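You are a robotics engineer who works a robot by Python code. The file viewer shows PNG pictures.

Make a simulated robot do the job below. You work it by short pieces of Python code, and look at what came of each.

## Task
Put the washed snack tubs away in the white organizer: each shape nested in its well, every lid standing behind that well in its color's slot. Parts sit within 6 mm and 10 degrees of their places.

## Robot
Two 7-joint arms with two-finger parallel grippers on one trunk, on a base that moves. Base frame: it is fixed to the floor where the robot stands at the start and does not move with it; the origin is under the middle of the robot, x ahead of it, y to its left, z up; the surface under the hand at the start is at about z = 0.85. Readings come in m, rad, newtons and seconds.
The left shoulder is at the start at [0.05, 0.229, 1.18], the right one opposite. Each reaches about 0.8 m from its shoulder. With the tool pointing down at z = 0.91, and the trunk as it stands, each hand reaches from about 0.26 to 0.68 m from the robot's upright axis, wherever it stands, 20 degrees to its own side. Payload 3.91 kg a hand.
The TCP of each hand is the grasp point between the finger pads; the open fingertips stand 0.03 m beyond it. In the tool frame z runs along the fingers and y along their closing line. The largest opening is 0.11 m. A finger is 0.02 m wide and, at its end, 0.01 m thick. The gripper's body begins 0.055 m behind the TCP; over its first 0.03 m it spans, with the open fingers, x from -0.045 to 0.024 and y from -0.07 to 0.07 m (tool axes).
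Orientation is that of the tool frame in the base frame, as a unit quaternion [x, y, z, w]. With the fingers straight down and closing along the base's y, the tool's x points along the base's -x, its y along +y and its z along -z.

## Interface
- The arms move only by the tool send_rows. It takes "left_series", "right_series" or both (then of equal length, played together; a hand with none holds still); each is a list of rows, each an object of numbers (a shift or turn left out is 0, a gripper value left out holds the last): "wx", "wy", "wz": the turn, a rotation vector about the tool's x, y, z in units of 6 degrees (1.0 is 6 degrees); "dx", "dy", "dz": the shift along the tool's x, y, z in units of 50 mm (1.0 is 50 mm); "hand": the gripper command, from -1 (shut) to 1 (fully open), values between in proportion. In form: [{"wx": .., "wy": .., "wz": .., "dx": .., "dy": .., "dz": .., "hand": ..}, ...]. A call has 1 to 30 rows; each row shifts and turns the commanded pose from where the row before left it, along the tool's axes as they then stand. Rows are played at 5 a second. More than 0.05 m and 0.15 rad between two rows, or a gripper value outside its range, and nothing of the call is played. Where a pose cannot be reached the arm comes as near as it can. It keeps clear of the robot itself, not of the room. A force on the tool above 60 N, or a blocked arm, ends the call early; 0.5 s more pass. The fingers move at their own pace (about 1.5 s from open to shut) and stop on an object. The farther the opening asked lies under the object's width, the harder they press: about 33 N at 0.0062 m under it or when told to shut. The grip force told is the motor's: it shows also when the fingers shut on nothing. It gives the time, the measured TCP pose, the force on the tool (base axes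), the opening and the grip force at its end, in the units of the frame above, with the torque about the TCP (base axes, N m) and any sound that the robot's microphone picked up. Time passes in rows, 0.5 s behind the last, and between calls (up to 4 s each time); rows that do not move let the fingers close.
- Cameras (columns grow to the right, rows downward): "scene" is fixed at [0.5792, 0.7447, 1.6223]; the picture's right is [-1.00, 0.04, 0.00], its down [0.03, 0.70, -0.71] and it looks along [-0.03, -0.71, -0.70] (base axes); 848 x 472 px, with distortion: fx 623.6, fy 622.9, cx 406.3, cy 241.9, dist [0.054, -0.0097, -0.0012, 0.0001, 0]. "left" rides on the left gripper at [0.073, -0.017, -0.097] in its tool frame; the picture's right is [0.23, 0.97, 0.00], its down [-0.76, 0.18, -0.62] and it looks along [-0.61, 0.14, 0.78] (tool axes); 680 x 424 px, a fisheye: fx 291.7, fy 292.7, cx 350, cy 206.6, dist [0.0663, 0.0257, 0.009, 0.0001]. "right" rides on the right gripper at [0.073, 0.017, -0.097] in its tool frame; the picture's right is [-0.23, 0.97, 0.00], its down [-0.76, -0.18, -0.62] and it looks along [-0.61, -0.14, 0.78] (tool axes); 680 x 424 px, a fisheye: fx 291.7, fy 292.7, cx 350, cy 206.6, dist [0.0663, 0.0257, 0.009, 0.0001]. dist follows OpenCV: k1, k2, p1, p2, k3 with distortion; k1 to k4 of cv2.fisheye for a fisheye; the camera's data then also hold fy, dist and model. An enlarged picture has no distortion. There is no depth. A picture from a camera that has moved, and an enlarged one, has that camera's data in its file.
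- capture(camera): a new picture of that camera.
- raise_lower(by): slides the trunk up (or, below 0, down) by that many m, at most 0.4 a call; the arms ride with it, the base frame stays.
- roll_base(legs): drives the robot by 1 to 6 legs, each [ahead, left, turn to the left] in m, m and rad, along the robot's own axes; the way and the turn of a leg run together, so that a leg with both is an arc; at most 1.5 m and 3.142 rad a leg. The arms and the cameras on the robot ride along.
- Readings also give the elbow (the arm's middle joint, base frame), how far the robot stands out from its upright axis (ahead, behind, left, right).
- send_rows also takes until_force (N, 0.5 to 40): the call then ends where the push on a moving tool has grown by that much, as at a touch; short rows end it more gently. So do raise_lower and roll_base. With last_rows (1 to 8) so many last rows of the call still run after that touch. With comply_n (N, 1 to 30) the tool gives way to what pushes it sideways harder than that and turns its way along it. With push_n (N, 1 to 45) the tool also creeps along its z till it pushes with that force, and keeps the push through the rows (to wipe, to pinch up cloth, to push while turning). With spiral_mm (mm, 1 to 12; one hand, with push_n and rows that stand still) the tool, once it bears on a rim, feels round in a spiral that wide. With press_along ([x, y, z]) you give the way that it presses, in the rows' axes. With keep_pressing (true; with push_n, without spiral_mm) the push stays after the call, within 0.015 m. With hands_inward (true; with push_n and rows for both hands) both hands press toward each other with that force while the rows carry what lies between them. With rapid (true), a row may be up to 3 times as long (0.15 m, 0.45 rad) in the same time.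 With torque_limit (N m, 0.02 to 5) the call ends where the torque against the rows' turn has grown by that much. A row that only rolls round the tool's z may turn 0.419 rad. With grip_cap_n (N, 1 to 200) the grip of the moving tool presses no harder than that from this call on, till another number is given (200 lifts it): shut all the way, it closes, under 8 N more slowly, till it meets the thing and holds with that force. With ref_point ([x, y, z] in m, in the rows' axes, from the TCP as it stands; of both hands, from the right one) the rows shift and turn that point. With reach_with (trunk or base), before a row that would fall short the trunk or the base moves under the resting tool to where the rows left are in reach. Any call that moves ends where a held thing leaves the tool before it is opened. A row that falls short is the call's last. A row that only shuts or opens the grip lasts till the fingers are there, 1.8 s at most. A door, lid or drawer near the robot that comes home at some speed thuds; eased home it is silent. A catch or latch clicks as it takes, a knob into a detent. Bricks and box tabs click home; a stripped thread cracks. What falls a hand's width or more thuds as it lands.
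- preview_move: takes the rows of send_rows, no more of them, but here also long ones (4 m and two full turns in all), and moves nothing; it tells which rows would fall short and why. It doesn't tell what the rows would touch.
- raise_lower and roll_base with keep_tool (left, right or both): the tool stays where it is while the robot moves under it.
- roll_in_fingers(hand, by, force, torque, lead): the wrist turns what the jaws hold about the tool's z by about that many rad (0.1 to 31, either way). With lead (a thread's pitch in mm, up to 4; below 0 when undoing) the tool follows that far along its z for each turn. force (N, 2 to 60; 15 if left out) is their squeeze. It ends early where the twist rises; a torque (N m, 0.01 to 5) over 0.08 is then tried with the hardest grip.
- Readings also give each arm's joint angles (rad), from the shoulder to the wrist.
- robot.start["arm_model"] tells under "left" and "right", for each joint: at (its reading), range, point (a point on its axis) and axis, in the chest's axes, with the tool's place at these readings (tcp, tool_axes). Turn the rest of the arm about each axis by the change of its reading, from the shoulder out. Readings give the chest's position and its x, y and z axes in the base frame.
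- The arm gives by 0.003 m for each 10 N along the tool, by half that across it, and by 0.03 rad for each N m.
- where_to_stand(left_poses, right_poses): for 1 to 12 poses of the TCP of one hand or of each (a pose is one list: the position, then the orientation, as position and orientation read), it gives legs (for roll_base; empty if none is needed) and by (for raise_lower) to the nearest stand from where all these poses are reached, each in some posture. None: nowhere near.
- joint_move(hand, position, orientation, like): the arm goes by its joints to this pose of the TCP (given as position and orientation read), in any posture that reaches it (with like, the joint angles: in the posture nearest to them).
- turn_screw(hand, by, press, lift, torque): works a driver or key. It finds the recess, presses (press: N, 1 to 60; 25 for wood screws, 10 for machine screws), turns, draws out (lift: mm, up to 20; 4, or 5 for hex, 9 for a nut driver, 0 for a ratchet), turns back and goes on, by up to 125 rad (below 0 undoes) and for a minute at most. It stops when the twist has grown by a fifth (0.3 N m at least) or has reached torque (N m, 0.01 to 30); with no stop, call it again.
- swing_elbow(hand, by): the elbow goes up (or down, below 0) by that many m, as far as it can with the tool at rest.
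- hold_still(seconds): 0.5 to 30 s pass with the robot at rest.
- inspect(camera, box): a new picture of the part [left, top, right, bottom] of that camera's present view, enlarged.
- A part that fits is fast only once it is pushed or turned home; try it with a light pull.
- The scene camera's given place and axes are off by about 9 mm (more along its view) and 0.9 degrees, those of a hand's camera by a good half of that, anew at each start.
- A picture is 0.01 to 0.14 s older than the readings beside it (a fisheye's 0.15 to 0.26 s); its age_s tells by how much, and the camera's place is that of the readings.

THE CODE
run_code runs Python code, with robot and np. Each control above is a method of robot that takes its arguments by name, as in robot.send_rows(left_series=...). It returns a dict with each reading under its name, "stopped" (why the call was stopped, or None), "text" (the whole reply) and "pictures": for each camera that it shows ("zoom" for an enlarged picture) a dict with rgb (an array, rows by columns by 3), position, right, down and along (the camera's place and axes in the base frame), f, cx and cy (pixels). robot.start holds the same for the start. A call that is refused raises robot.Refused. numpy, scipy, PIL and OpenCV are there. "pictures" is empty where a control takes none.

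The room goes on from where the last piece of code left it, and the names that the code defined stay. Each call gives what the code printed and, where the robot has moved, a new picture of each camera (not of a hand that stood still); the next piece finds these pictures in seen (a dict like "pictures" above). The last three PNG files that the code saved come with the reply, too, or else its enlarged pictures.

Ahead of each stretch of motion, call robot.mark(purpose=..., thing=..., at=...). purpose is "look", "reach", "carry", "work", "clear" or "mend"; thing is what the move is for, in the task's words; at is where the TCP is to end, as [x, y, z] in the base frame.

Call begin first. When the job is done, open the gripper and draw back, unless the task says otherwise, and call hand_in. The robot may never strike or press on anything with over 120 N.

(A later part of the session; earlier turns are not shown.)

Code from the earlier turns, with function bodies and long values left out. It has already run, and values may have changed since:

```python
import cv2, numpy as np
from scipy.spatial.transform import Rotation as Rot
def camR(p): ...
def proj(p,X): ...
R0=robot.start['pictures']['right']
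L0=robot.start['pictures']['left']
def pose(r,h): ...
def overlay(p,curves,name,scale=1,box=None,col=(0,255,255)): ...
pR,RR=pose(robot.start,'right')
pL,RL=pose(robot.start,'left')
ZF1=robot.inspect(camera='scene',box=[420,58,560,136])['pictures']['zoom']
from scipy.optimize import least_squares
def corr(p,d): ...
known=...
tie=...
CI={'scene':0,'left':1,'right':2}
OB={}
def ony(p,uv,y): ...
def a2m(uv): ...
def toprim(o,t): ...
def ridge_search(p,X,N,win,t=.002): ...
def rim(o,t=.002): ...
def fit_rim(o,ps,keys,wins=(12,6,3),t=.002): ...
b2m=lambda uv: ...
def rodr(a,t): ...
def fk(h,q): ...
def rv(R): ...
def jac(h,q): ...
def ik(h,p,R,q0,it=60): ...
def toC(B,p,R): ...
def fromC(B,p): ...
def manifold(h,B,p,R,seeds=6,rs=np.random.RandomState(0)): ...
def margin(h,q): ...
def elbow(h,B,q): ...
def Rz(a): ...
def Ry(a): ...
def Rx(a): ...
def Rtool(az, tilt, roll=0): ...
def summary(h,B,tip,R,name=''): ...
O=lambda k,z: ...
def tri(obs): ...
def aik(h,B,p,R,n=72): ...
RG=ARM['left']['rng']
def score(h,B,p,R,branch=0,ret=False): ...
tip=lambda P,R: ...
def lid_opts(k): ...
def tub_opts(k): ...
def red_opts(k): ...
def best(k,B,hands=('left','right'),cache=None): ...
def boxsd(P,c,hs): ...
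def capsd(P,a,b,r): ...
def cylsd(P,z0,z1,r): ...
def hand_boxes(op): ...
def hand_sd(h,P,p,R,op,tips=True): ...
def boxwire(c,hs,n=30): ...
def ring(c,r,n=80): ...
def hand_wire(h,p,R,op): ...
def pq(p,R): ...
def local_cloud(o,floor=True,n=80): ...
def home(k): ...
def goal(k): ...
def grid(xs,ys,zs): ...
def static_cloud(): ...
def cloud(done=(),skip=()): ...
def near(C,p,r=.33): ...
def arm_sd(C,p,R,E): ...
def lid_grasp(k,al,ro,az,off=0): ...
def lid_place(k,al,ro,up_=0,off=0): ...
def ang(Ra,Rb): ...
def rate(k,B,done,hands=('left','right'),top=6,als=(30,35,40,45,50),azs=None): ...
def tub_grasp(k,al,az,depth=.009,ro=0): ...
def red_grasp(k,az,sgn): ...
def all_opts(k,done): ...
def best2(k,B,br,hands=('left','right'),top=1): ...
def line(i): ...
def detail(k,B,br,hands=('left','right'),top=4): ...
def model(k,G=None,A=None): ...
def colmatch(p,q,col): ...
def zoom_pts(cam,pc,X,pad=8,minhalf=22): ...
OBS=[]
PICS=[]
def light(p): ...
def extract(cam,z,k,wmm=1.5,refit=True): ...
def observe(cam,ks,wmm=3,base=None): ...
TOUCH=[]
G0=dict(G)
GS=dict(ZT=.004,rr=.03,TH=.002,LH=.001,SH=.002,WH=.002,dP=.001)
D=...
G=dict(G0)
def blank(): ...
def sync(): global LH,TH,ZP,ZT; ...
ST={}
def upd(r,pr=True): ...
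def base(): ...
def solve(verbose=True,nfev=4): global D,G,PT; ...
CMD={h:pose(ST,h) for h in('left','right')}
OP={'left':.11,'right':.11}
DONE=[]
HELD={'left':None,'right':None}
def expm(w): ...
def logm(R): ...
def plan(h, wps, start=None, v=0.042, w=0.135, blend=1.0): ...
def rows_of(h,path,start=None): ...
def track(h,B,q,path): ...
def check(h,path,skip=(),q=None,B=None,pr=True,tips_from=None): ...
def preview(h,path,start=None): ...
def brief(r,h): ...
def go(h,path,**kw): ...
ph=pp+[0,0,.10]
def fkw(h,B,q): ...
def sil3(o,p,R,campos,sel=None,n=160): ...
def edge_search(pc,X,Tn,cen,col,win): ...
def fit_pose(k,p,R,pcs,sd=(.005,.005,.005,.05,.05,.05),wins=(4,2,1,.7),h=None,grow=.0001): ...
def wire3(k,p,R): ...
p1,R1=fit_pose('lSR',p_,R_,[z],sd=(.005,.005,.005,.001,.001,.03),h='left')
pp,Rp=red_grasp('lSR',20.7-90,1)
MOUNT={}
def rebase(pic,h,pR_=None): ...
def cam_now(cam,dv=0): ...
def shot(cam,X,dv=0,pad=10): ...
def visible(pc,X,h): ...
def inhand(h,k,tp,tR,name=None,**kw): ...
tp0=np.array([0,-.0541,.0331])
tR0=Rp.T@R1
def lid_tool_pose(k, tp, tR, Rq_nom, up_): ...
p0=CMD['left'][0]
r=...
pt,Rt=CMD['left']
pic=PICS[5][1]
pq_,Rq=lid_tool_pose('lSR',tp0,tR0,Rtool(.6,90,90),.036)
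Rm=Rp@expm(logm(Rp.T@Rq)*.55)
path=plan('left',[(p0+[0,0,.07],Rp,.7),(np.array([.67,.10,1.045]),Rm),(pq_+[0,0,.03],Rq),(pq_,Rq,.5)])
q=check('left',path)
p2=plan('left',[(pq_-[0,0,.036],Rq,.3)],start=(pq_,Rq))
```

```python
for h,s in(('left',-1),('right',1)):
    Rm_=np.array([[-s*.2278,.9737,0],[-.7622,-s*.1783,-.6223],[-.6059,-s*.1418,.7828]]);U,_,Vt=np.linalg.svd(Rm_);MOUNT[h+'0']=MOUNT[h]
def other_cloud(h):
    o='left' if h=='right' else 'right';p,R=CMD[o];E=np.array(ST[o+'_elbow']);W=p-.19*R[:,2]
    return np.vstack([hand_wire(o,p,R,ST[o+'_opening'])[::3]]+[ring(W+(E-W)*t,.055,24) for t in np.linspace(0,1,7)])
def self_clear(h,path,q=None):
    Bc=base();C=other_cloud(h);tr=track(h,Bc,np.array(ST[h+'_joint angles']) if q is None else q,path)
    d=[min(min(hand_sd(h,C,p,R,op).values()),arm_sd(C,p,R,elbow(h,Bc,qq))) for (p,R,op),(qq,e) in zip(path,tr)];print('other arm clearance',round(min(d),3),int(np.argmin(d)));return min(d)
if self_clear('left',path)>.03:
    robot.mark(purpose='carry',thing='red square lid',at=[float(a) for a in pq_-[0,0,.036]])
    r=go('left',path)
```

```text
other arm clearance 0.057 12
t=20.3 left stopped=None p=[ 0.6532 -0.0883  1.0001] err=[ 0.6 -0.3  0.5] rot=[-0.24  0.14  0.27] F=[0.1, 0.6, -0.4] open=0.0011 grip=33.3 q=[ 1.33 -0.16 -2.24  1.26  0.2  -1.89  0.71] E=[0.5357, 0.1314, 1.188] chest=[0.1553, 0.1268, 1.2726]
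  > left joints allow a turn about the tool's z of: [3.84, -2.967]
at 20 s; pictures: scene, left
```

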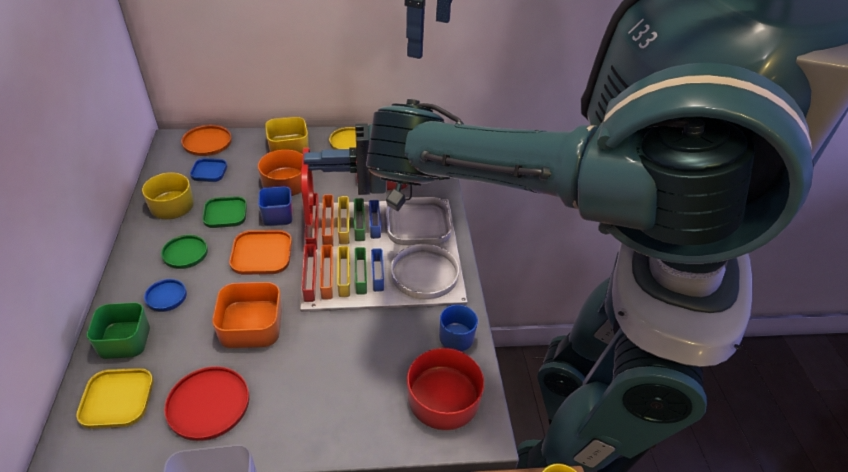

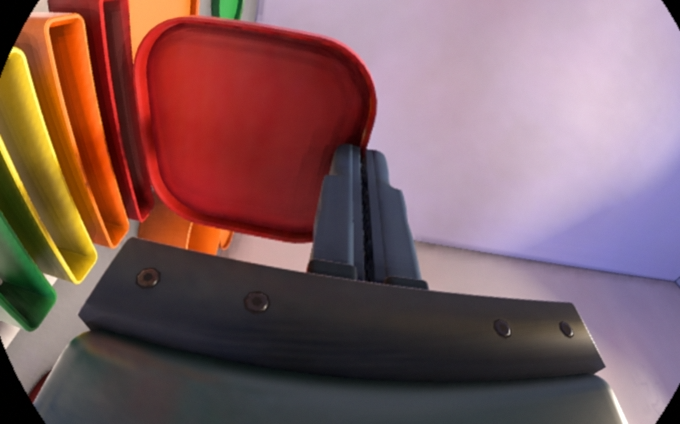

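```python
def held_pose(h): k,tp,tR,_=HELD[h];p,R=CMD[h];return p+R@tp,R@tR
def slotwire(k): o=model('s'+k[1:]);return toprim(o,.0015)[:2]
k='lSR';pl,Rl=held_pose('left');X=np.vstack(wire3(k,pl,Rl)+slotwire(k))
zs=shot('scene',X);zl=shot('left',X);zr=shot('right',X)
overlay(zs,wire3(k,pl,Rl)+slotwire(k),'a.png',2,box=(280,0,570,475))
overlay(zl,wire3(k,pl,Rl)+slotwire(k)+slotwire('lSO'),'b.png',1.5)
overlay(zr,wire3(k,pl,Rl)+slotwire(k)+slotwire('lSO'),'c.png',1.5)
```

```text
at 20 s; pictures: a.png, b.png, c.png
```

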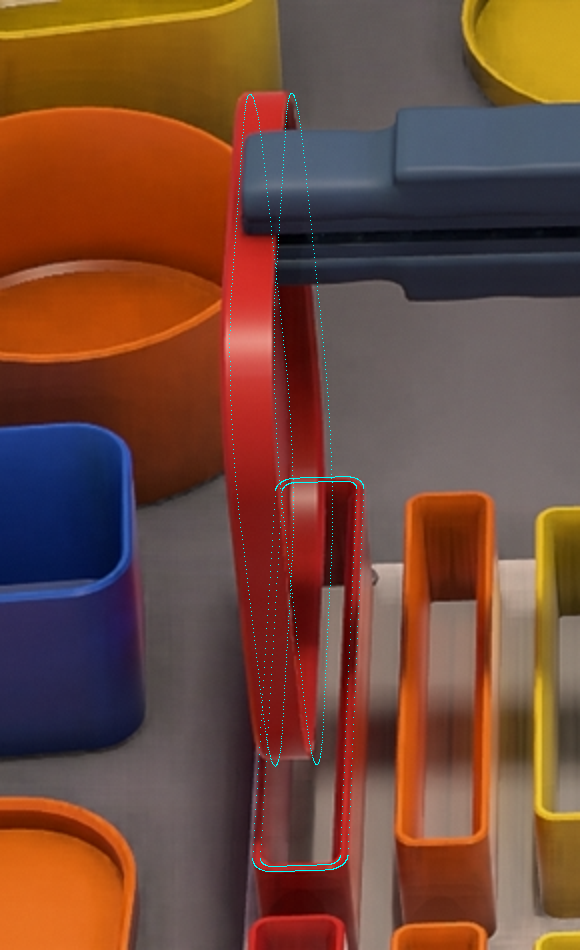

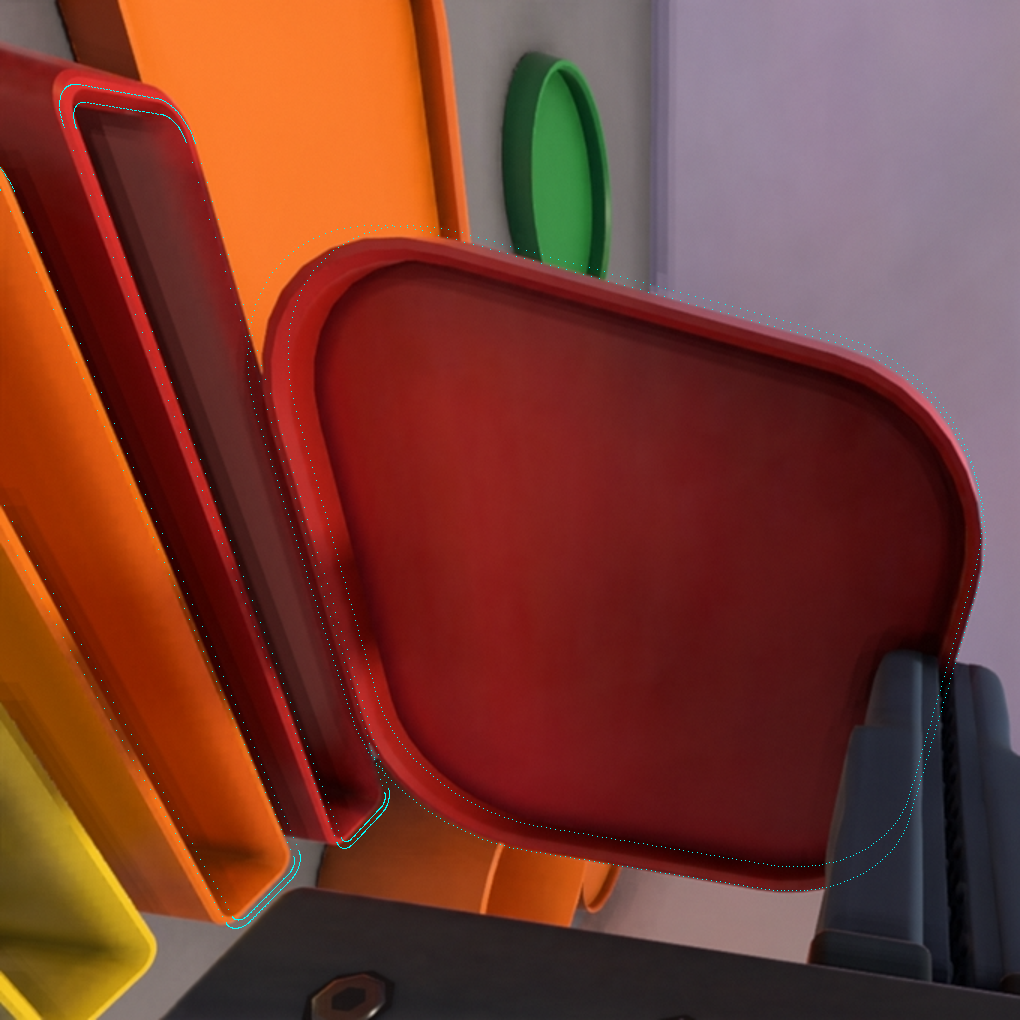

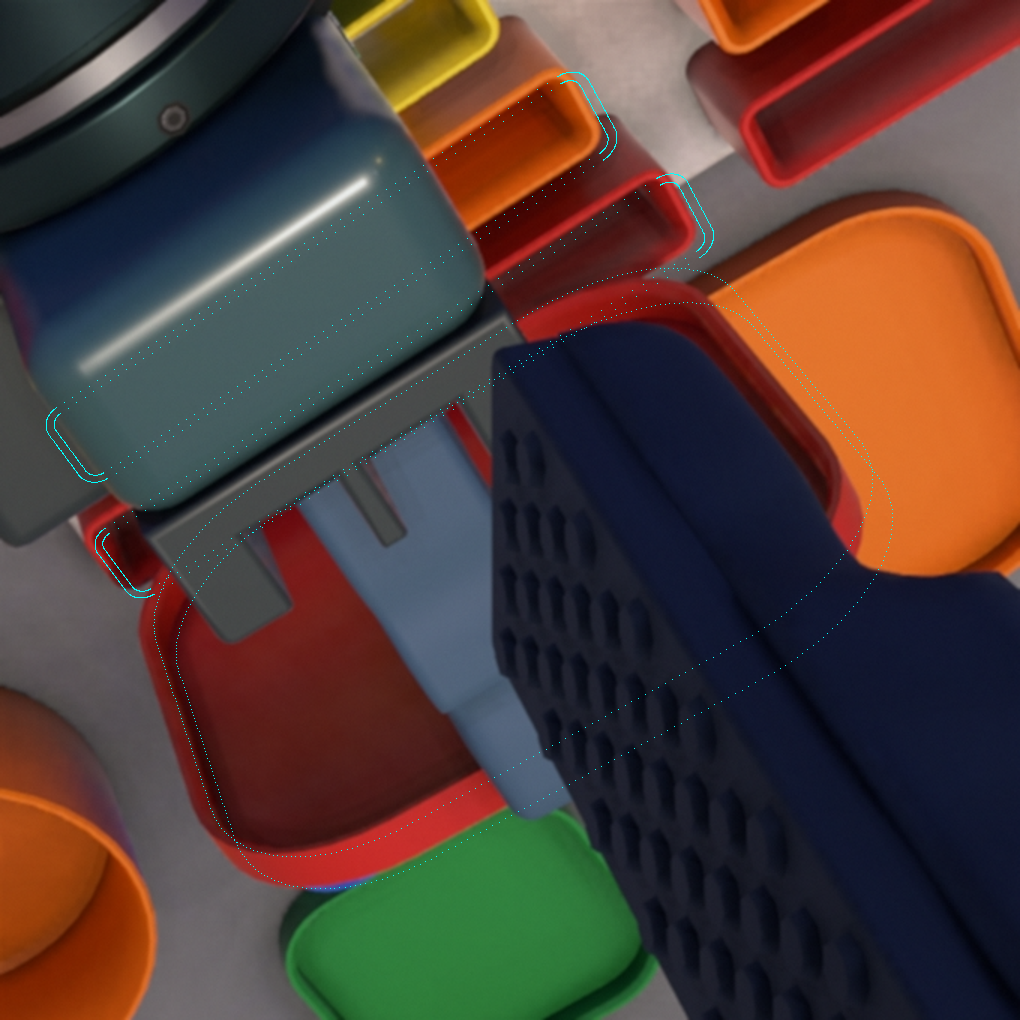

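```python
for h,s in(('left',-1),('right',1)):
    a=np.arctan2(.2278,.9737);Rm_=np.array([[0,1,0],[-.7828,0,-.6223],[-.6223,0,.7828]])@rodr([0,0,1],s*a).T
    U,_,Vt=np.linalg.svd(Rm_);MOUNT[h]=(np.array([.073,s*.0171,-.097]),U@Vt)
print(MOUNT['left'])
def implied(pic,h):
    Rt=camR(pic).T@MOUNT[h][1];U,_,Vt=np.linalg.svd(Rt);Rt=U@Vt;return pic['position']-Rt@MOUNT[h][0],Rt
def avg(ps): return np.mean([p for p,_ in ps],0),Rot.from_matrix(np.array([R for _,R in ps])).mean().as_matrix()
VP={1:avg([implied(R0,'right'),(pR,RR)]),2:avg([implied(L0,'left'),(pL,RL)]),
    3:avg([implied(PICS[3][1],'right'),CMD['right'],(np.array([.4855,-.1262,1.2198]),CMD['right'][1])]),4:avg([implied(PICS[4][1],'left'),(np.array([.4429,.1567,1.2954]),Rot.from_quat([.214,.977,-.001,0]).as_matrix())]),
    5:avg([implied(PICS[5][1],'left'),(ph,red_grasp('lSR',20.4-90,1)[1]),(np.array([.6794,.2277,.9813]),expm(np.radians([-.29,-.22,-.18]))@red_grasp('lSR',20.4-90,1)[1])])}
CMD['right']=VP[3]
for e in OBS:
    if e['cam']!='scene': e['p']=rebase(e['p'],e['cam'],VP[e['view']])
sp={'left':(pL,RL),'right':(pR,RR)};vp={'left':VP[2],'right':VP[1]}
kn=[]
for c,p,X,uv in known:
    h=c if c!='scene' else ('right' if p is ZF1 else 'left');Xl=sp[h][1].T@(X-sp[h][0]);kn.append((c,p if c=='scene' else rebase(p,h,vp[h]),vp[h][0]+vp[h][1]@Xl,uv))
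known=kn;tie=[(i,c,p if c=='scene' else rebase(p,c,vp[c]),uv,s) for i,c,p,uv,s in tie]
TOUCH[:]=[('ZT',.8503,.0008)];solve()
def localize(cam,ks,wins=(3,1.5,.8),sd=(.0015,)*3+(.005,)*3,pr=True):
    pc=cam_now(cam);zs=[]
    for k in ks:
        z=zoom_pts(cam,pc,rim(model(k))[0])
        if z is not None: zs.append((k,rebase(z,cam) if cam!='scene' else z))
    x=np.zeros(6);sd=np.array(sd)
    for wm in wins:
        obs=[]
        for k,z in zs:
            if z.get('lum') is None: z['lum']=z['rgb'].astype(np.float32).max(2) if k[-1]!='B' else z['rgb'][...,1].astype(np.float32)
            c=corr(z,D[CI[cam]]+x);o=model(k);X,N=rim(o,.0017);ppm=c['f']/np.linalg.norm(X-c['position'],axis=1)/1000
            q,n,ok=ridge_search(c,X,N,max(2,wm*np.median(ppm)),.0015);ok&=colmatch(c,q,o['col'])
            if cam!='scene': ok&=visible(c,X,cam)
            obs.append((z,X[ok],q[ok],n[ok],ppm[ok]))
        f=lambda x:np.concatenate([((proj(corr(z,D[CI[cam]]+x),X)-q)*n).sum(1)/ppm*.4 for z,X,q,n,ppm in obs if len(X)]+[x/sd*.3])
        s=least_squares(f,x,x_scale=sd,loss='cauchy',f_scale=.15);x=s.x
    if pr: print('localize',cam,(x[:3]*1000).round(1),np.degrees(x[3:]).round(2),[len(o[1]) for o in obs],'med',(np.median(np.abs(s.fun))/.4).round(2))
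    return x
def report(k,p,R):
    s=model('s'+k[1:]);o=model(k);Rs=Rz(np.degrees(s['yaw']));c=Rs.T@(p+R[:,2]*o['h']/2-[s['x'],s['y'],s['z']+o['w']/2]);n=Rs.T@R[:,2];n*=np.sign(n[0])
    a=Rs.T@R[:,0];sp_=(np.degrees(np.arctan2(a[2],a[1]))+45)%90-45
    print(k,'centre off',(c*1000).round(1),'bottom x off',round((c[0]+n[2]*o['w']/2)*1000,1),'yaw',round(np.degrees(n[1]),1),'lean',round(np.degrees(-n[2]),1),'' if o['round'] else f'spin {sp_:.1f}');return c,n
dv=localize('left',['sSR','sSO','sSY','sSG','sRR'])
pl,Rl=held_pose('left');X=np.vstack(wire3(k,pl,Rl)+slotwire(k));zs=shot('scene',X);zl=shot('left',X,dv)
for pcs in([zs],[zl],[zs,zl]):
    p3,R3=fit_pose(k,pl,Rl,pcs,sd=(.003,.003,.003,.02,.02,.02),wins=(3,1.5,.8));report(k,p3,R3)
overlay(zs,wire3(k,p3,R3)+slotwire(k),'a.png',2,box=(280,0,570,475));overlay(zl,wire3(k,p3,R3)+slotwire(k)+slotwire('lSO'),'b.png',1.5)
```

```text
(array([ 0.073 , -0.0171, -0.097 ]), array([[ 0.2278,  0.9737, -0.    ],
       [-0.7622,  0.1783, -0.6223],
       [-0.6059,  0.1418,  0.7828]]))
cost 149.2 [(2.2, 'left', 5, 'lRR'), (2.2, 'right', 1, 'lSR'), (2.5, 'right', 3, 'lSY'), (4.4, 'right', 3, 'sSG')]
[[-3.09 -2.13  8.37 -0.27 -1.74  0.15]
 [-2.61 -1.28  7.19  0.23  0.25  0.36]
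 [ 2.8  -5.5  -2.11 -0.03 -0.54  0.34]]
ZT=849.7(0.6) dP=5.7(0.7) TH=43.9(0.6) LH=7.5(0.6) SH=28.2(0.7) WH=14.3(0.7) w0=103.9(0.1) dw=12.0(0.0) lw=6.2(0.1) rr=247.5(2.1) ox=491.8(0.4) oy=-27.5(0.4) oyaw=12.3(1.4) row=62.1(0.1) sx0=78.1(0.1) sp=27.6(0.0) ww=112.1(0.1) wr=30.1(0.4) sw=18.6(0.1)
lRO:910.7,-360.9 lSB:890.7,-261.1,-6.8 lRY:616.0,-354.2 lSG:842.2,-135.5,3.9 lRG:894.8,-35.5 lSO:766.2,-29.9,-1.2 lRB:905.6,61.8 lSY:932.0,245.2,0.1 lRR:808.0,259.4 lSR:628.0,210.2,20.6 tSY:742.7,-339.6,9.6 tRG:519.0,-360.3 tSR:551.5,-242.8,0.3 tRO:740.3,-222.7 tRY:941.8,-161.1 tSB:747.0,-126.3,4.7 tSO:765.9,123.4,-0.4 tSG:948.1,144.4,1.5 tRB:452.3,163.0 tRR:483.2,265.7
views {3: array([ 0.04,  0.25, -0.41,  0.03, -0.05,  0.02]), 4: array([ 0.31, -0.07, -1.18, -0.  , -0.14,  0.03]), 5: array([ 0.89,  0.18,  1.26,  0.1 , -0.12, -0.25])}
localize left [ 0.5  0.4 -0. ] [-0.43 -0.22  0.68] [86, 91, 122, 13] med 0.14
lSR fit d [-2.1 23.1 16.7] rot [ 0.4 -0.4 -0.5] n [74] med 0.12
lSR centre off [-0.9 22.9 51.7] bottom x off -0.5 yaw -0.5 lean -0.4 spin 0.4
lSR fit d [-1.2 -0.6  0.2] rot [-0.2  0.1  1.9] n [58] med 0.06
lSR centre off [-0.3 -0.8 35.2] bottom x off -0.4 yaw 1.9 lean 0.1 spin -0.2
lSR fit d [ 0.9 -0.9  0.6] rot [-0.2  0.5 -0.3] n [69, 61] med 0.13
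lSR centre off [ 1.8 -1.2 35.6] bottom x off 1.3 yaw -0.4 lean 0.5 spin -0.2
at 20 s; pictures: a.png, b.png
```

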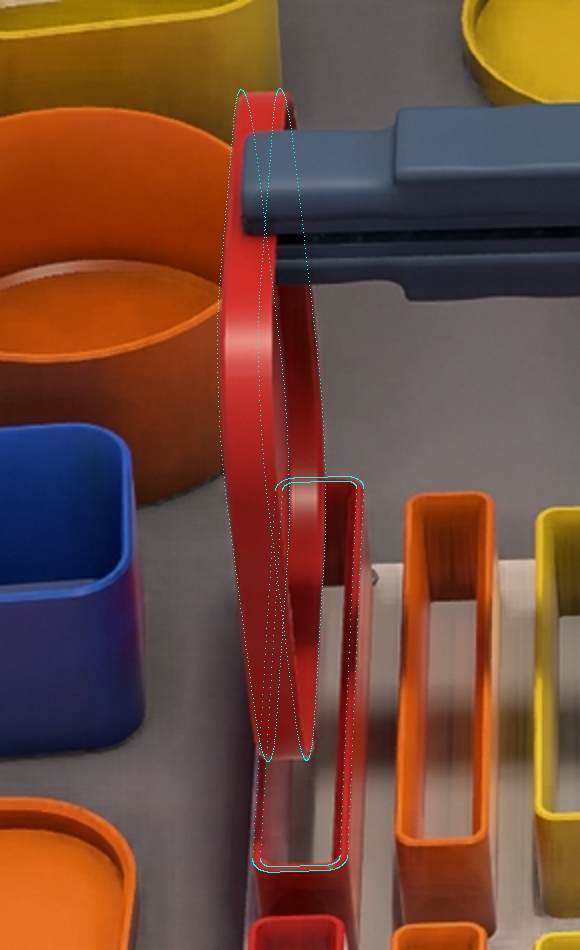

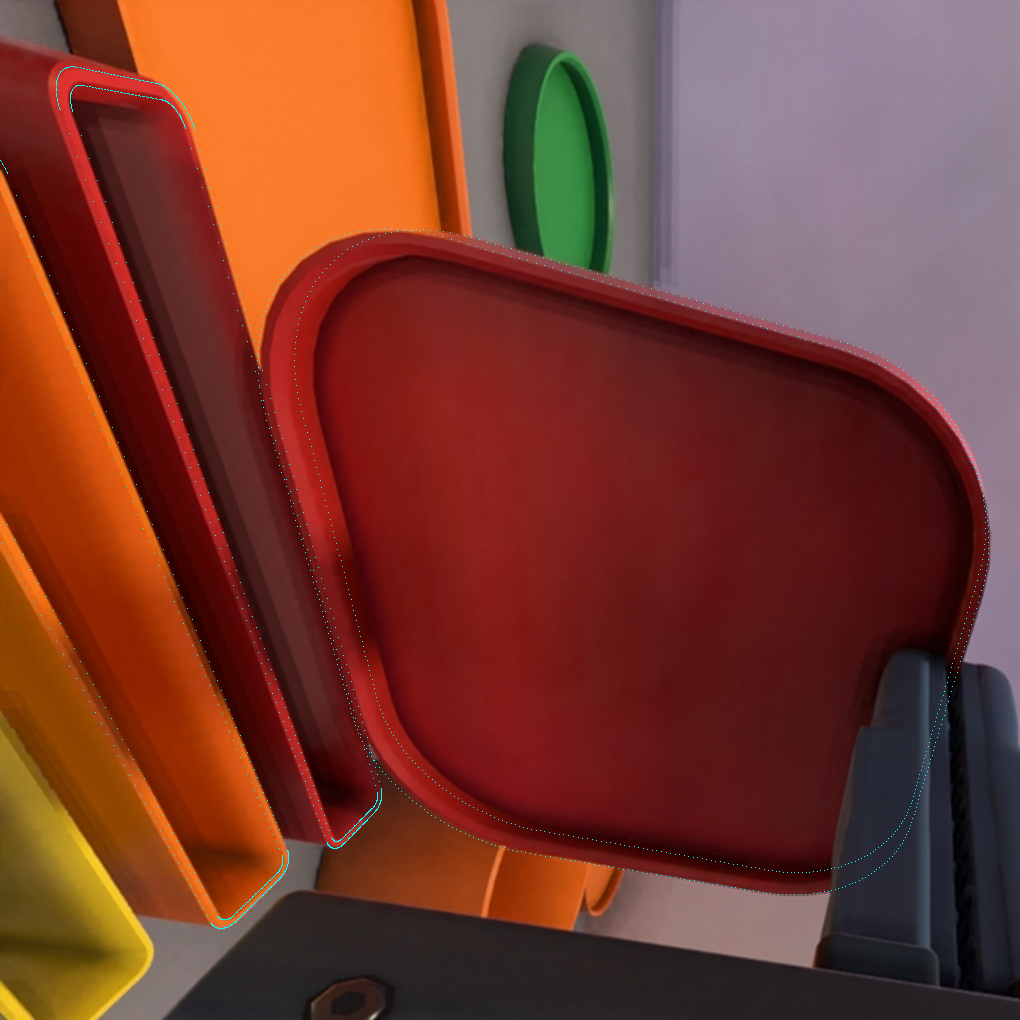

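```python
G['LH']=.0086;G0['LH']=.0086;GS['LH']=.0002;sync()
def lower(h,dxy,dz,force=4,v=.0045):
    p,R=CMD[h];n=int(np.ceil(dz/v));ts=np.arange(1,n+1)/n
    path=[(p+np.r_[np.array(dxy)*min(1,(i+1)/1.),-dz*t],R,OP[h]) for i,t in enumerate(ts)]
    return go(h,path,until_force=force)
r=lower('left',[-.0013,.001],.0345)
pl,Rl=held_pose('left');X=np.vstack(wire3(k,pl,Rl)+slotwire(k));zs=shot('scene',X);overlay(zs,[],'a.png',2,box=(280,0,570,475))
```

```text
t=22.3 left stopped=None p=[ 0.6511 -0.0854  0.9655] err=[-0.2  1.6  0.4] rot=[-0.35  0.03  0.27] F=[-0.3, 0.1, 1.7] open=0.0011 grip=32.6 q=[ 1.18 -0.15 -2.18  1.15  0.04 -1.85  0.67] E=[0.5233, 0.1432, 1.1459] chest=[0.1552, 0.127, 1.2731]
  > left joints allow a turn about the tool's z of: [3.84, -2.793]
at 22 s; pictures: scene, left, a.png
```

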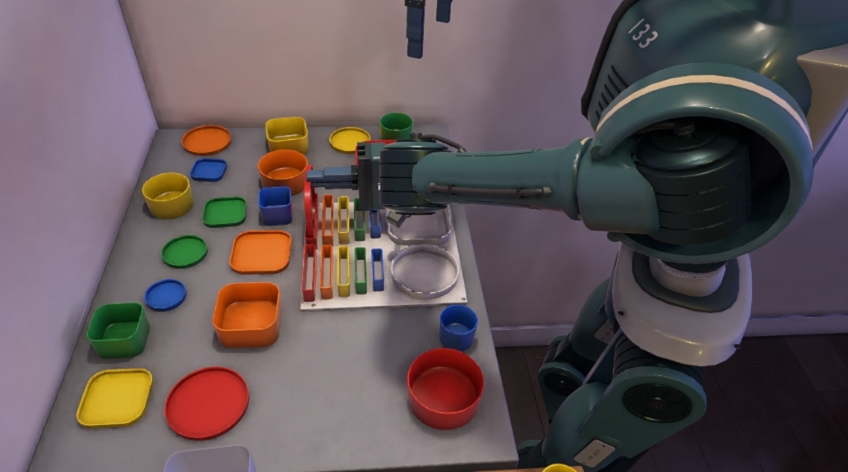

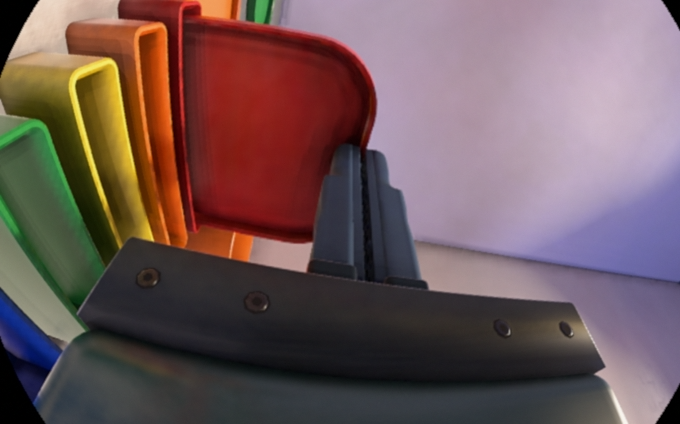

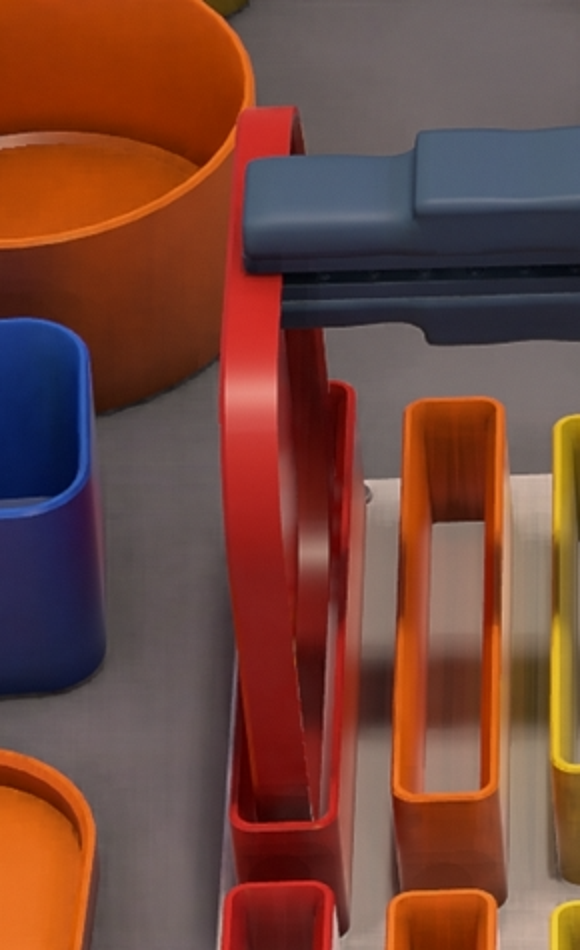

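```python
def slerp(Ra,Rb,t): return Ra@expm(logm(Ra.T@Rb)*t)
def sim(h,paths,q=None,B=None):
    q=np.array(ST[h+'_joint angles']) if q is None else q;B=B or base();out=[]
    for path in paths:
        tr=track(h,B,q,path);q=tr[-1][0];out.append((round(min(margin(h,t[0]) for t in tr),2),round(max(t[1] for t in tr),3),round(min(t[0][3] for t in tr),2)))
    return out,q
pc_,Rc0=CMD['left']
def red_paths(az):
    pp,Rp=red_grasp('lRR',az,1);pp[2]=.8831;hov=pp+[0,0,.045]
    a=plan('left',[(pc_+[-.025,0,.003],Rc0,.4,.014),(pc_+[-.03,.03,.06],Rc0,.8,.016),((pc_+hov)/2+[0,0,.11],slerp(Rc0,Rp,.55),1,.018),(hov+[0,0,.04],Rp,1,.018),(hov,Rp,.7,.018)])
    tp=np.array([0,-.0541,.0331]);tR=Rp.T@np.eye(3);pq_,Rq=lid_tool_pose('lRR',tp,tR,Rtool(.6,90,90),.036)
    b=plan('left',[(pp,Rp)],start=(hov,Rp))
    c=plan('left',[(pp+[0,0,.07],Rp,.7),(np.array([.72,.17,1.03]),slerp(Rp,Rq,.55)),(pq_+[0,0,.025],Rq),(pq_,Rq,.5)],start=(pp,Rp))
    d=plan('left',[(pq_-[0,0,.036],Rq)],start=(pq_,Rq));return a,b,c,d
for az in(-150,-135,-120,-105,-90,-75,-60,-45,-30,-15,0):
    o,q=sim('left',red_paths(az));print(az,o,q.round(2))
```

```text
-150 [(np.float64(0.0), np.float64(0.0), np.float64(0.87)), (np.float64(0.3), np.float64(0.0), np.float64(0.74)), (np.float64(0.0), np.float64(0.0), np.float64(0.76)), (np.float64(0.02), np.float64(0.0), np.float64(1.63))] [ 1.    0.32 -1.94  1.63 -0.44 -1.96  0.49]
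-135 [(np.float64(0.0), np.float64(0.0), np.float64(0.79)), (np.float64(0.4), np.float64(0.0), np.float64(0.63)), (np.float64(0.0), np.float64(0.0), np.float64(0.66)), (np.float64(0.02), np.float64(0.0), np.float64(1.63))] [ 0.99  0.33 -1.92  1.63 -0.46 -1.96  0.47]
-120 [(np.float64(0.0), np.float64(0.0), np.float64(0.72)), (np.float64(0.5), np.float64(0.0), np.float64(0.54)), (np.float64(0.0), np.float64(0.0), np.float64(0.57)), (np.float64(0.0), np.float64(0.0), np.float64(1.63))] [ 1.43 -0.04 -2.57  1.63  0.36 -1.99  1.11]
-105 [(np.float64(0.0), np.float64(0.0), np.float64(0.68)), (np.float64(0.44), np.float64(0.0), np.float64(0.48)), (np.float64(0.0), np.float64(0.0), np.float64(0.52)), (np.float64(0.0), np.float64(0.0), np.float64(1.63))] [ 1.43 -0.04 -2.57  1.63  0.36 -1.99  1.11]
-90 [(np.float64(0.0), np.float64(0.0), np.float64(0.67)), (np.float64(0.44), np.float64(0.0), np.float64(0.47)), (np.float64(0.0), np.float64(0.0), np.float64(0.51)), (np.float64(0.0), np.float64(0.0), np.float64(1.63))] [ 1.43 -0.04 -2.57  1.63  0.36 -1.99  1.11]
-75 [(np.float64(0.0), np.float64(0.0), np.float64(0.71)), (np.float64(0.49), np.float64(0.0), np.float64(0.52)), (np.float64(0.0), np.float64(0.0), np.float64(0.56)), (np.float64(0.0), np.float64(0.0), np.float64(1.63))] [ 1.43 -0.04 -2.57  1.63  0.36 -1.99  1.11]
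-60 [(np.float64(0.0), np.float64(0.0), np.float64(0.77)), (np.float64(0.58), np.float64(0.0), np.float64(0.61)), (np.float64(0.0), np.float64(0.0), np.float64(0.64)), (np.float64(0.0), np.float64(0.0), np.float64(1.63))] [ 1.43 -0.04 -2.57  1.63  0.36 -1.99  1.11]
-45 [(np.float64(0.0), np.float64(0.0), np.float64(0.86)), (np.float64(0.68), np.float64(0.0), np.float64(0.72)), (np.float64(0.0), np.float64(0.0), np.float64(0.74)), (np.float64(0.0), np.float64(0.0), np.float64(1.63))] [ 1.43 -0.04 -2.57  1.63  0.36 -1.99  1.11]
-30 [(np.float64(0.0), np.float64(0.0), np.float64(0.95)), (np.float64(0.79), np.float64(0.0), np.float64(0.83)), (np.float64(0.0), np.float64(0.0), np.float64(0.85)), (np.float64(0.0), np.float64(0.0), np.float64(1.63))] [ 1.43 -0.04 -2.57  1.63  0.36 -1.99  1.11]
-15 [(np.float64(0.0), np.float64(0.0), np.float64(1.05)), (np.float64(0.81), np.float64(0.0), np.float64(0.94)), (np.float64(0.0), np.float64(0.0), np.float64(0.96)), (np.float64(0.0), np.float64(0.0), np.float64(1.63))] [ 1.43 -0.04 -2.57  1.63  0.36 -1.99  1.11]
0 [(np.float64(0.0), np.float64(0.0), np.float64(1.14)), (np.float64(0.8), np.float64(0.0), np.float64(1.04)), (np.float64(0.0), np.float64(0.0), np.float64(1.06)), (np.float64(0.0), np.float64(0.0), np.float64(1.63))] [ 1.43 -0.04 -2.57  1.63  0.36 -1.99  1.11]
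at 22 s; pictures: none, as the robot has not moved
```

```python
def preview_chain(h,paths):
    full=sum([list(p) for p in paths],[]);ends=np.cumsum([len(p) for p in paths])-1
    n=30-len(paths);idx=sorted(set(np.linspace(0,len(full)-1,min(n,len(full))).round().astype(int))|set(ends))
    t=robot.preview_move(**{h+'_series':rows_of(h,[full[i] for i in idx])})['text'];print('preview:',t,'' if 'short' not in t else ('ends at rows',[idx.index(e)+1 for e in ends]));return 'short' not in t
def track(h,B,q,path,gain=.5,zone=.4):
    out=[]
    for p,R,_ in path:
        pc,Rc_=toC(B,p,R);q,e=ik(h,pc,Rc_,q,30)
        g=np.maximum(0,zone-(q-RG[:,0]))-np.maximum(0,zone-(RG[:,1]-q));g[3]=0
        if np.abs(g).max()>0:
            n=np.linalg.svd(jac(h,q)[4])[2][-1];q,e=ik(h,pc,Rc_,np.clip(q+gain*n*(n@g),RG[:,0],RG[:,1]),30)
        out.append((q,e))
    return out
pa=np.array([.6526,-.088,.9996]);pth=[(pa+(pc_-pa)*t,Rc0,0) for t in np.arange(1,9)/8]
for gn in(.1,.2,.3,.5): print(gn,track('left',base(),np.array([1.33,-.16,-2.24,1.26,.2,-1.89,.71]),pth,gn)[-1][0].round(2))
for az in(-90,-60,-45,-30):
    ps=red_paths(az);o,q=sim('left',ps);print(az,np.array(o).tolist(),q.round(2));preview_chain('left',ps)
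```

```text
0.1 [ 1.22 -0.18 -2.26  1.15  0.13 -1.85  0.72]
0.2 [ 1.21 -0.17 -2.23  1.15  0.1  -1.85  0.71]
0.3 [ 1.2  -0.16 -2.21  1.15  0.07 -1.85  0.69]
0.5 [ 1.18 -0.15 -2.18  1.15  0.03 -1.85  0.67]
-90 [[0.0, 0.0, 0.67], [0.44, 0.0, 0.47], [0.0, 0.0, 0.51], [0.0, 0.0, 1.63]] [ 1.41  0.   -2.52  1.63  0.29 -2.    1.06]
preview: every row is in reach 
-60 [[0.0, 0.0, 0.77], [0.58, 0.0, 0.61], [0.0, 0.0, 0.64], [0.0, 0.0, 1.63]] [ 1.41  0.   -2.52  1.63  0.29 -2.    1.06]
preview: every row is in reach 
-45 [[0.0, 0.0, 0.86], [0.68, 0.0, 0.72], [0.0, 0.0, 0.74], [0.0, 0.0, 1.63]] [ 1.41  0.   -2.52  1.63  0.29 -2.    1.06]
preview: every row is in reach 
-30 [[0.0, 0.0, 0.95], [0.73, 0.0, 0.83], [0.0, 0.0, 0.85], [0.0, 0.0, 1.63]] [ 1.41  0.   -2.52  1.63  0.29 -2.    1.06]
preview: every row is in reach
at 22 s; pictures: scene
```

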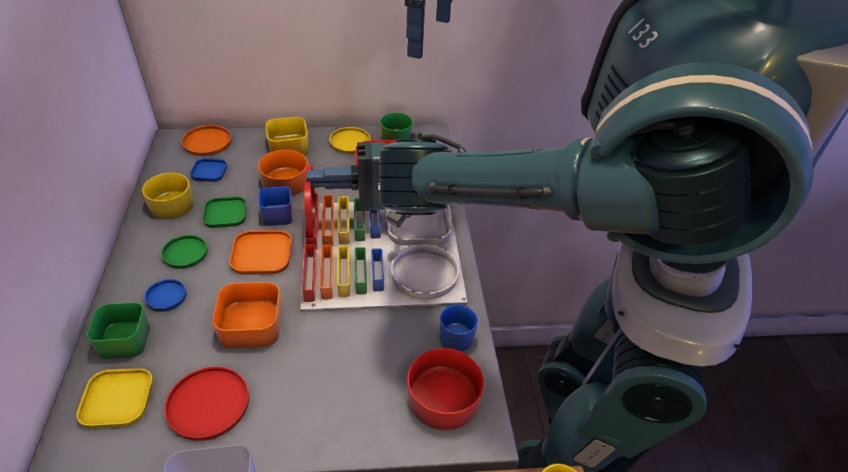

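```python
def jpath(h,q0,q1,op,n=14,B=None):
    B=B or base();return [fkw(h,B,q0+(q1-q0)*t)+(op,) for t in np.arange(1,n+1)/n]
def jmove(h,p,R,q):
    r=upd(robot.joint_move(hand=h,position=[float(x) for x in p],orientation=[float(x) for x in Rot.from_matrix(R).as_quat()],like=[float(x) for x in q]),False);CMD[h]=(np.array(p),R);brief(r,h);return r
def posture(h,p,R,j3,B=None,br=-1):
    Q,E=aik(h,B or base(),p,R,360);ok=(Q[:,5]*br>0)&(np.minimum(Q-RG[:,0],RG[:,1]-Q).min(1)>.05);Q=Q[ok];return Q[np.abs(Q[:,2]-j3).argmin()]
HELD['left']=None;DONE.append('lSR')
az=-45;a,b,c,d=red_paths(az);pp,Rp=red_grasp('lRR',az,1);hov=pp+[0,0,.085]
for j3 in(-1.4,-1.1,-.8,-.5):
    qh=posture('left',hov,Rp,j3);o,q=sim('left',[b,c,d],qh);print(j3,qh.round(2),np.array(o).tolist(),q.round(2),elbow('left',base(),q))
w=plan('left',[(pc_,Rc0,1,.016)],blend=.05)*0+[(pc_,Rc0,.016)]*2
OP['left']=.016;w=w+plan('left',[(pc_+[-.022,0,.002],Rc0,.4,.018),(pc_+[-.03,.02,.055],slerp(Rc0,Rp,.12),.8,.018)]);OP['left']=0
q1=check('left',w,['lSR']);qh=posture('left',hov,Rp,-.9);jp=jpath('left',q1,qh,.018);check('left',jp,q=q1);self_clear('left',jp,q1);print(np.array([x[0] for x in jp]))
```

```text
-1.4 [ 1.26  0.85 -1.39  0.94  1.44 -1.41 -0.27] [[0.68, 0.0, 0.72], [0.01, 0.0, 0.74], [0.05, 0.0, 1.63]] [ 0.89  0.35 -1.8   1.63 -0.58 -1.91  0.38] [0.5408 0.2993 1.0821]
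-1.1 [ 1.13  0.82 -1.11  0.94  1.26 -1.5  -0.29] [[0.6, 0.0, 0.72], [0.01, 0.0, 0.74], [0.06, 0.0, 1.63]] [ 0.88  0.35 -1.78  1.63 -0.6  -1.9   0.37] [0.5389 0.301  1.0795]
-0.8 [ 1.    0.76 -0.8   0.94  1.04 -1.6  -0.34] [[0.51, 0.0, 0.72], [0.1, 0.0, 0.74], [0.17, 0.0, 1.63]] [ 0.69  0.37 -1.55  1.63 -0.8  -1.79  0.23] [0.5076 0.3201 1.0455]
-0.5 [ 0.91  0.66 -0.51  0.94  0.8  -1.7  -0.41] [[0.42, 0.0, 0.72], [0.19, 0.0, 0.74], [0.28, 0.0, 1.63]] [ 0.57  0.36 -1.38  1.63 -0.92 -1.69  0.15] [0.4816 0.3283 1.0241]
8 rows; hand clr (27, 'rail', 0); arm clr (49, 0); min margin 0.00@6 err 0.0000 ey 0.144 q_end [ 1.34 -0.06 -2.05  1.5   0.25 -2.01  0.69] E [0.552 0.158 1.193]
14 rows; hand clr (17, 'fin-1', 1); arm clr (94, 5); min margin 0.04@0 err 0.0000 ey 0.170 q_end [ 1.28  0.85 -1.44  0.94  1.47 -1.39 -0.27] E [0.58  0.426 1.213]
other arm clearance 0.049 1
[[ 0.6463 -0.0495  1.0116]
 [ 0.6698 -0.0298  1.0028]
 [ 0.6917 -0.0081  0.9939]
 [ 0.7118  0.0153  0.9852]
 [ 0.7302  0.04    0.9769]
 [ 0.7471  0.0657  0.9694]
 [ 0.7625  0.0922  0.9629]
 [ 0.7766  0.1195  0.9578]
 [ 0.7898  0.1473  0.9542]
 [ 0.8021  0.1758  0.9524]
 [ 0.8139  0.2049  0.9527]
 [ 0.8251  0.2349  0.9552]
 [ 0.8359  0.2657  0.9601]
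 [ 0.8463  0.2977  0.9676]]
at 22 s; pictures: none, as the robot has not moved
```

```python
def release_rows(h,op,n=2): p,R=CMD[h];return [(p,R,op)]*n
w=release_rows('left',.016);OP['left']=.016
w=w+plan('left',[(pc_+[-.02,0,.002],Rc0,.4,.018),(pc_+[-.015,.015,.075],Ry(22)@Rc0,.8,.018)]);OP['left']=0
q1=check('left',w,['lSR']);hov=pp+[0,0,.10];qh=posture('left',hov,Rp,-.45);jp=jpath('left',q1,qh,.018);check('left',jp,q=q1);s1=self_clear('left',w);s2=self_clear('left',jp,q1)
print(np.array([x[0] for x in jp])[:,2],qh);o,q=sim('left',[plan('left',[(pp,Rp)],start=(hov,Rp)),c,d],qh);print(np.array(o).tolist(),q.round(2))
if preview_chain('left',[w]) and min(s1,s2)>.025:
    robot.mark(purpose='clear',thing='red square lid',at=[float(x) for x in w[-1][0]]);r=go('left',w)
    if not r['stopped']:
        robot.mark(purpose='reach',thing='red round lid',at=[float(x) for x in pp]);r=jmove('left',hov,Rp,qh)
```

```text
9 rows; hand clr (27, 'rail', 0); arm clr (48, 2); min margin 0.10@4 err 0.0000 ey 0.144 q_end [ 1.38  0.06 -1.88  1.61  0.32 -1.87  0.48] E [0.572 0.188 1.207]
14 rows; hand clr (44, 'tip-1', 1); arm clr (124, 13); min margin 0.16@0 err 0.0000 ey 0.196 q_end [ 1.26  0.86 -1.33  0.96  1.4  -1.45 -0.26] E [0.578 0.429 1.211]
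other arm clearance 0.026 8
other arm clearance -0.003 1
[1.0413 1.0413 1.0399 1.0373 1.0336 1.0288 1.0232 1.0171 1.0106 1.0041 0.9978 0.9919 0.9868 0.9826] [ 0.914   0.652  -0.4462  0.9622  0.7572 -1.7492 -0.421 ]
[[0.28, 0.0, 0.71], [0.2, 0.0, 0.74], [0.29, 0.0, 1.63]] [ 0.55  0.36 -1.36  1.63 -0.94 -1.68  0.14]
preview: every row is in reach
at 22 s; pictures: scene
```

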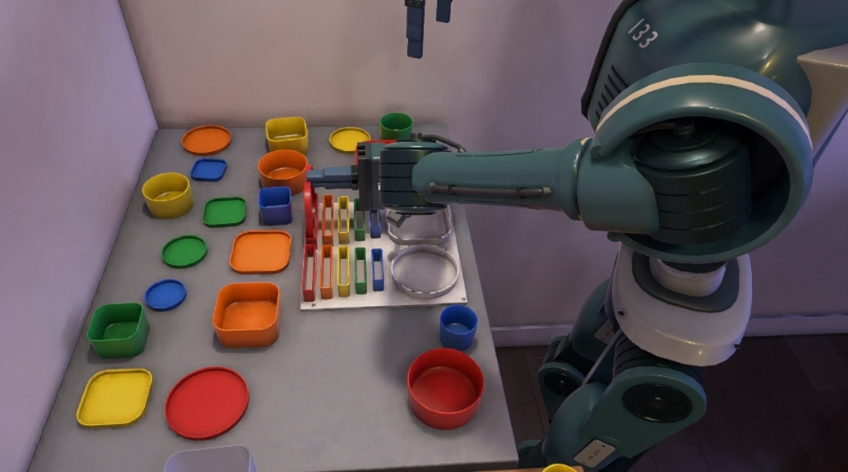

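```python
w=release_rows('left',.016);OP['left']=.016
w=w+plan('left',[(pc_+[-.022,0,.002],Rc0,.4,.018),(pc_+[-.01,.10,.055],Rz(-15)@Ry(18)@Rc0,.8,.018)]);OP['left']=0
q1=check('left',w,['lSR']);jp=jpath('left',q1,qh,.018);check('left',jp,q=q1);s1=self_clear('left',w);s2=self_clear('left',jp,q1)
print(np.array([x[0] for x in jp])[:,2])
if preview_chain('left',[w]) and min(s1,s2)>.035:
    robot.mark(purpose='clear',thing='red square lid',at=[float(x) for x in w[-1][0]]);r=go('left',w)
    if not r['stopped']:
        robot.mark(purpose='reach',thing='red round lid',at=[float(x) for x in pp]);r=jmove('left',hov,Rp,qh)
```

```text
10 rows; hand clr (27, 'rail', 0); arm clr (49, 0); min margin 0.09@4 err 0.0000 ey 0.144 q_end [ 1.45  0.37 -2.14  2.    0.06 -1.73  0.58] E [0.602 0.281 1.228]
14 rows; hand clr (58, 'tip-1', 0); arm clr (124, 13); min margin 0.29@0 err 0.0000 ey 0.278 q_end [ 1.34  0.87 -1.5   0.96  1.51 -1.4  -0.26] E [0.581 0.429 1.225]
other arm clearance 0.113 0
other arm clearance 0.058 2
[1.0298 1.0384 1.0454 1.0504 1.0529 1.053  1.0504 1.0455 1.0383 1.0292 1.0187 1.0071 0.9949 0.9826]
preview: every row is in reach 
t=25.0 left stopped=None p=[0.6402 0.0128 1.0216] err=[-1.1 -0.2  1.5] rot=[-0.12 -0.23  0.03] F=[0.2, -0.1, -0.4] open=0.0183 grip=0.0 q=[ 1.46  0.37 -2.15  2.    0.07 -1.73  0.6 ] E=[0.6042, 0.2763, 1.227] chest=[0.1553, 0.1269, 1.2731]
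  > left joints allow a turn about the tool's z of: [4.014, -3.665]
t=28.4 left stopped=None p=[0.8462 0.2977 0.9829] err=[-0.1  0.1  0.2] rot=[ 0.04  0.11 -0.13] F=[0.7, 0.2, -1.1] open=0.0183 grip=0.0 q=[ 0.92  0.66 -0.46  0.96  0.77 -1.74 -0.41] E=[0.5592, 0.3942, 1.1371] chest=[0.1547, 0.1271, 1.2743]
at 28 s; pictures: scene, left
```

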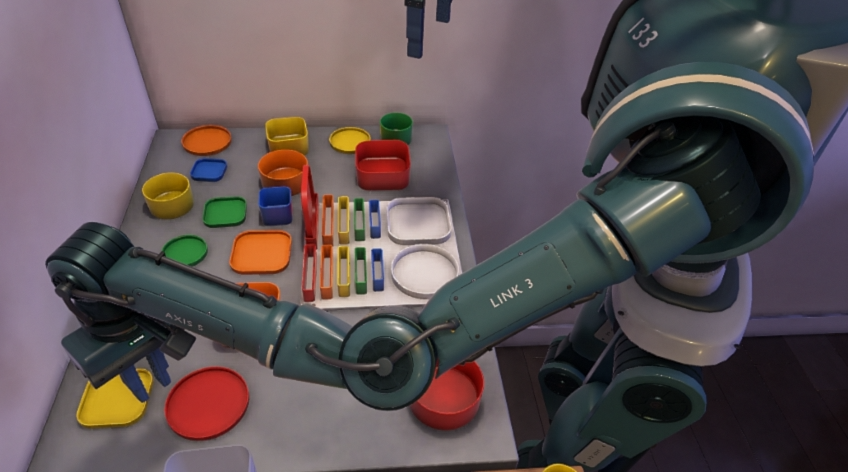

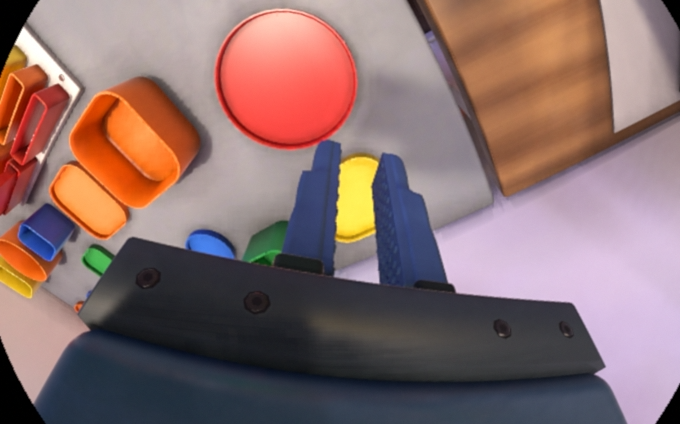

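```python
def observe(cam,ks,wmm=2):
    b=robot.capture(camera=cam)['pictures'][cam];vp=avg([implied(b,cam),CMD[cam],pose(ST,cam)]);pc=corr(rebase(b,cam,vp),D[CI[cam]]);out=[]
    for k in ks:
        z=zoom_pts(cam,pc,rim(model(k))[0])
        if z is None: continue
        z=rebase(z,cam,vp)
        if k[-1]=='B': z['lum']=z['rgb'][...,1].astype(np.float32)
        e=extract(cam,z,k,wmm)
        if e and e['ok'].sum()>70 and np.abs(e['d']).max()<4.5: e['view']=len(PICS);OBS.append(e);out.append(f"{k}:{e['ok'].sum()}"+str(e['d'].round(1)))
    PICS.append((cam,b));print(cam,' '.join(out))
def locate(h,k,name=None):
    p_,R_=home(k);z=shot(h,np.vstack(wire3(k,p_,R_)));p,R=fit_pose(k,p_,R_,[z],sd=(.005,.005,.001,.001,.001,.03),h=h)
    if name: overlay(z,wire3(k,p,R),name,1.2)
    return p,R
observe('left',['tSO','lSO','lSY','tSB','sRR','sRO','lRR'])
p1,R1=locate('left','lRR');print(p1,home('lRR')[0])
pg,Rg=goal('lSR');zs=shot('scene',np.vstack(wire3('lSR',pg,Rg)));p3,R3=fit_pose('lSR',pg,Rg,[zs],sd=(.003,.001,.0003,.005,.05,.02),wins=(5,2,1));report('lSR',p3,R3)
overlay(zs,wire3('lSR',p3,R3),'a.png',2,box=(280,0,570,475))
c_=(p1+home('lRR')[0])/2;OB['lRR'].update(x=c_[0],y=c_[1]);pp,Rp=red_grasp('lRR',-45,1);pp[2]=.8855
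path=plan('left',[(pp+[0,0,.02],Rp,.8),(pp,Rp,.3)]);check('left',path,['lRR']);r=go('left',path)
r=upd(robot.send_rows(left_series=[dict(dz=.001/.05)]*5,until_force=2.5),False);brief(r,'left')
```

```text
left tSO:140[-2.   0.7 -0. ] tSB:140[-2.5  1.7  0.1] sRR:77[-1.9 -0.1 -0.8] sRO:79[-2.3 -0.1 -0.8] lRR:130[-1.7  0.1 -1.5]
lRR fit d [-1.5 -0.6 -2.2] rot [ 0. -0.  0.] n [141] med 0.07
[0.8065 0.2588 0.8475] [0.808  0.2594 0.8497]
lSR fit d [ 0.8  7.4 -0. ] rot [ 0.1  3.6 -0.1] n [52] med 0.18
lSR centre off [ 0.9  7.4 -0. ] bottom x off -2.6 yaw -0.1 lean 3.6 spin 0.1
6 rows; hand clr (7, 'tip1', 5); arm clr (110, 4); min margin 0.29@0 err 0.0000 ey 0.370 q_end [ 0.86  0.57 -0.5   0.72  0.75 -1.49 -0.49] E [0.556 0.37  1.115]
t=30.0 left stopped=None p=[0.8455 0.2979 0.8845] err=[-0.   0.6 -1. ] rot=[ 0.26  0.02 -0.13] F=[-0.2, 0.1, 0.2] open=0.0183 grip=0.0 q=[ 0.85  0.57 -0.49  0.74  0.73 -1.5  -0.49] E=[0.5549, 0.3681, 1.1116] chest=[0.1547, 0.1272, 1.2743]
  > left joints allow a turn about the tool's z of: [2.618, -3.84]
t=31.7 left stopped=stopped in row 5 (left hand): the force on the tool changed by as much as was asked; the commanded pose now lies on the row's line, as far along as the tool got p=[0.8456 0.2977 0.8829] err=[ 0.1  0.4 -2.6] rot=[ 0.11 -0.04 -0.03] F=[-0.5, -0.1, 0.5] open=0.0183 grip=0.5 q=[ 0.86  0.57 -0.49  0.73  0.73 -1.49 -0.5 ] E=[0.5549, 0.3681, 1.1116] chest=[0.1546, 0.1272, 1.2743]
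  > left joints allow a turn about the tool's z of: [2.618, -3.665]
  > stopped in row 5 (left hand): the force on the tool changed by as much as was asked; the commanded pose now lies on the row's line, as far along as the tool got
at 32 s; pictures: scene, left, a.png
```

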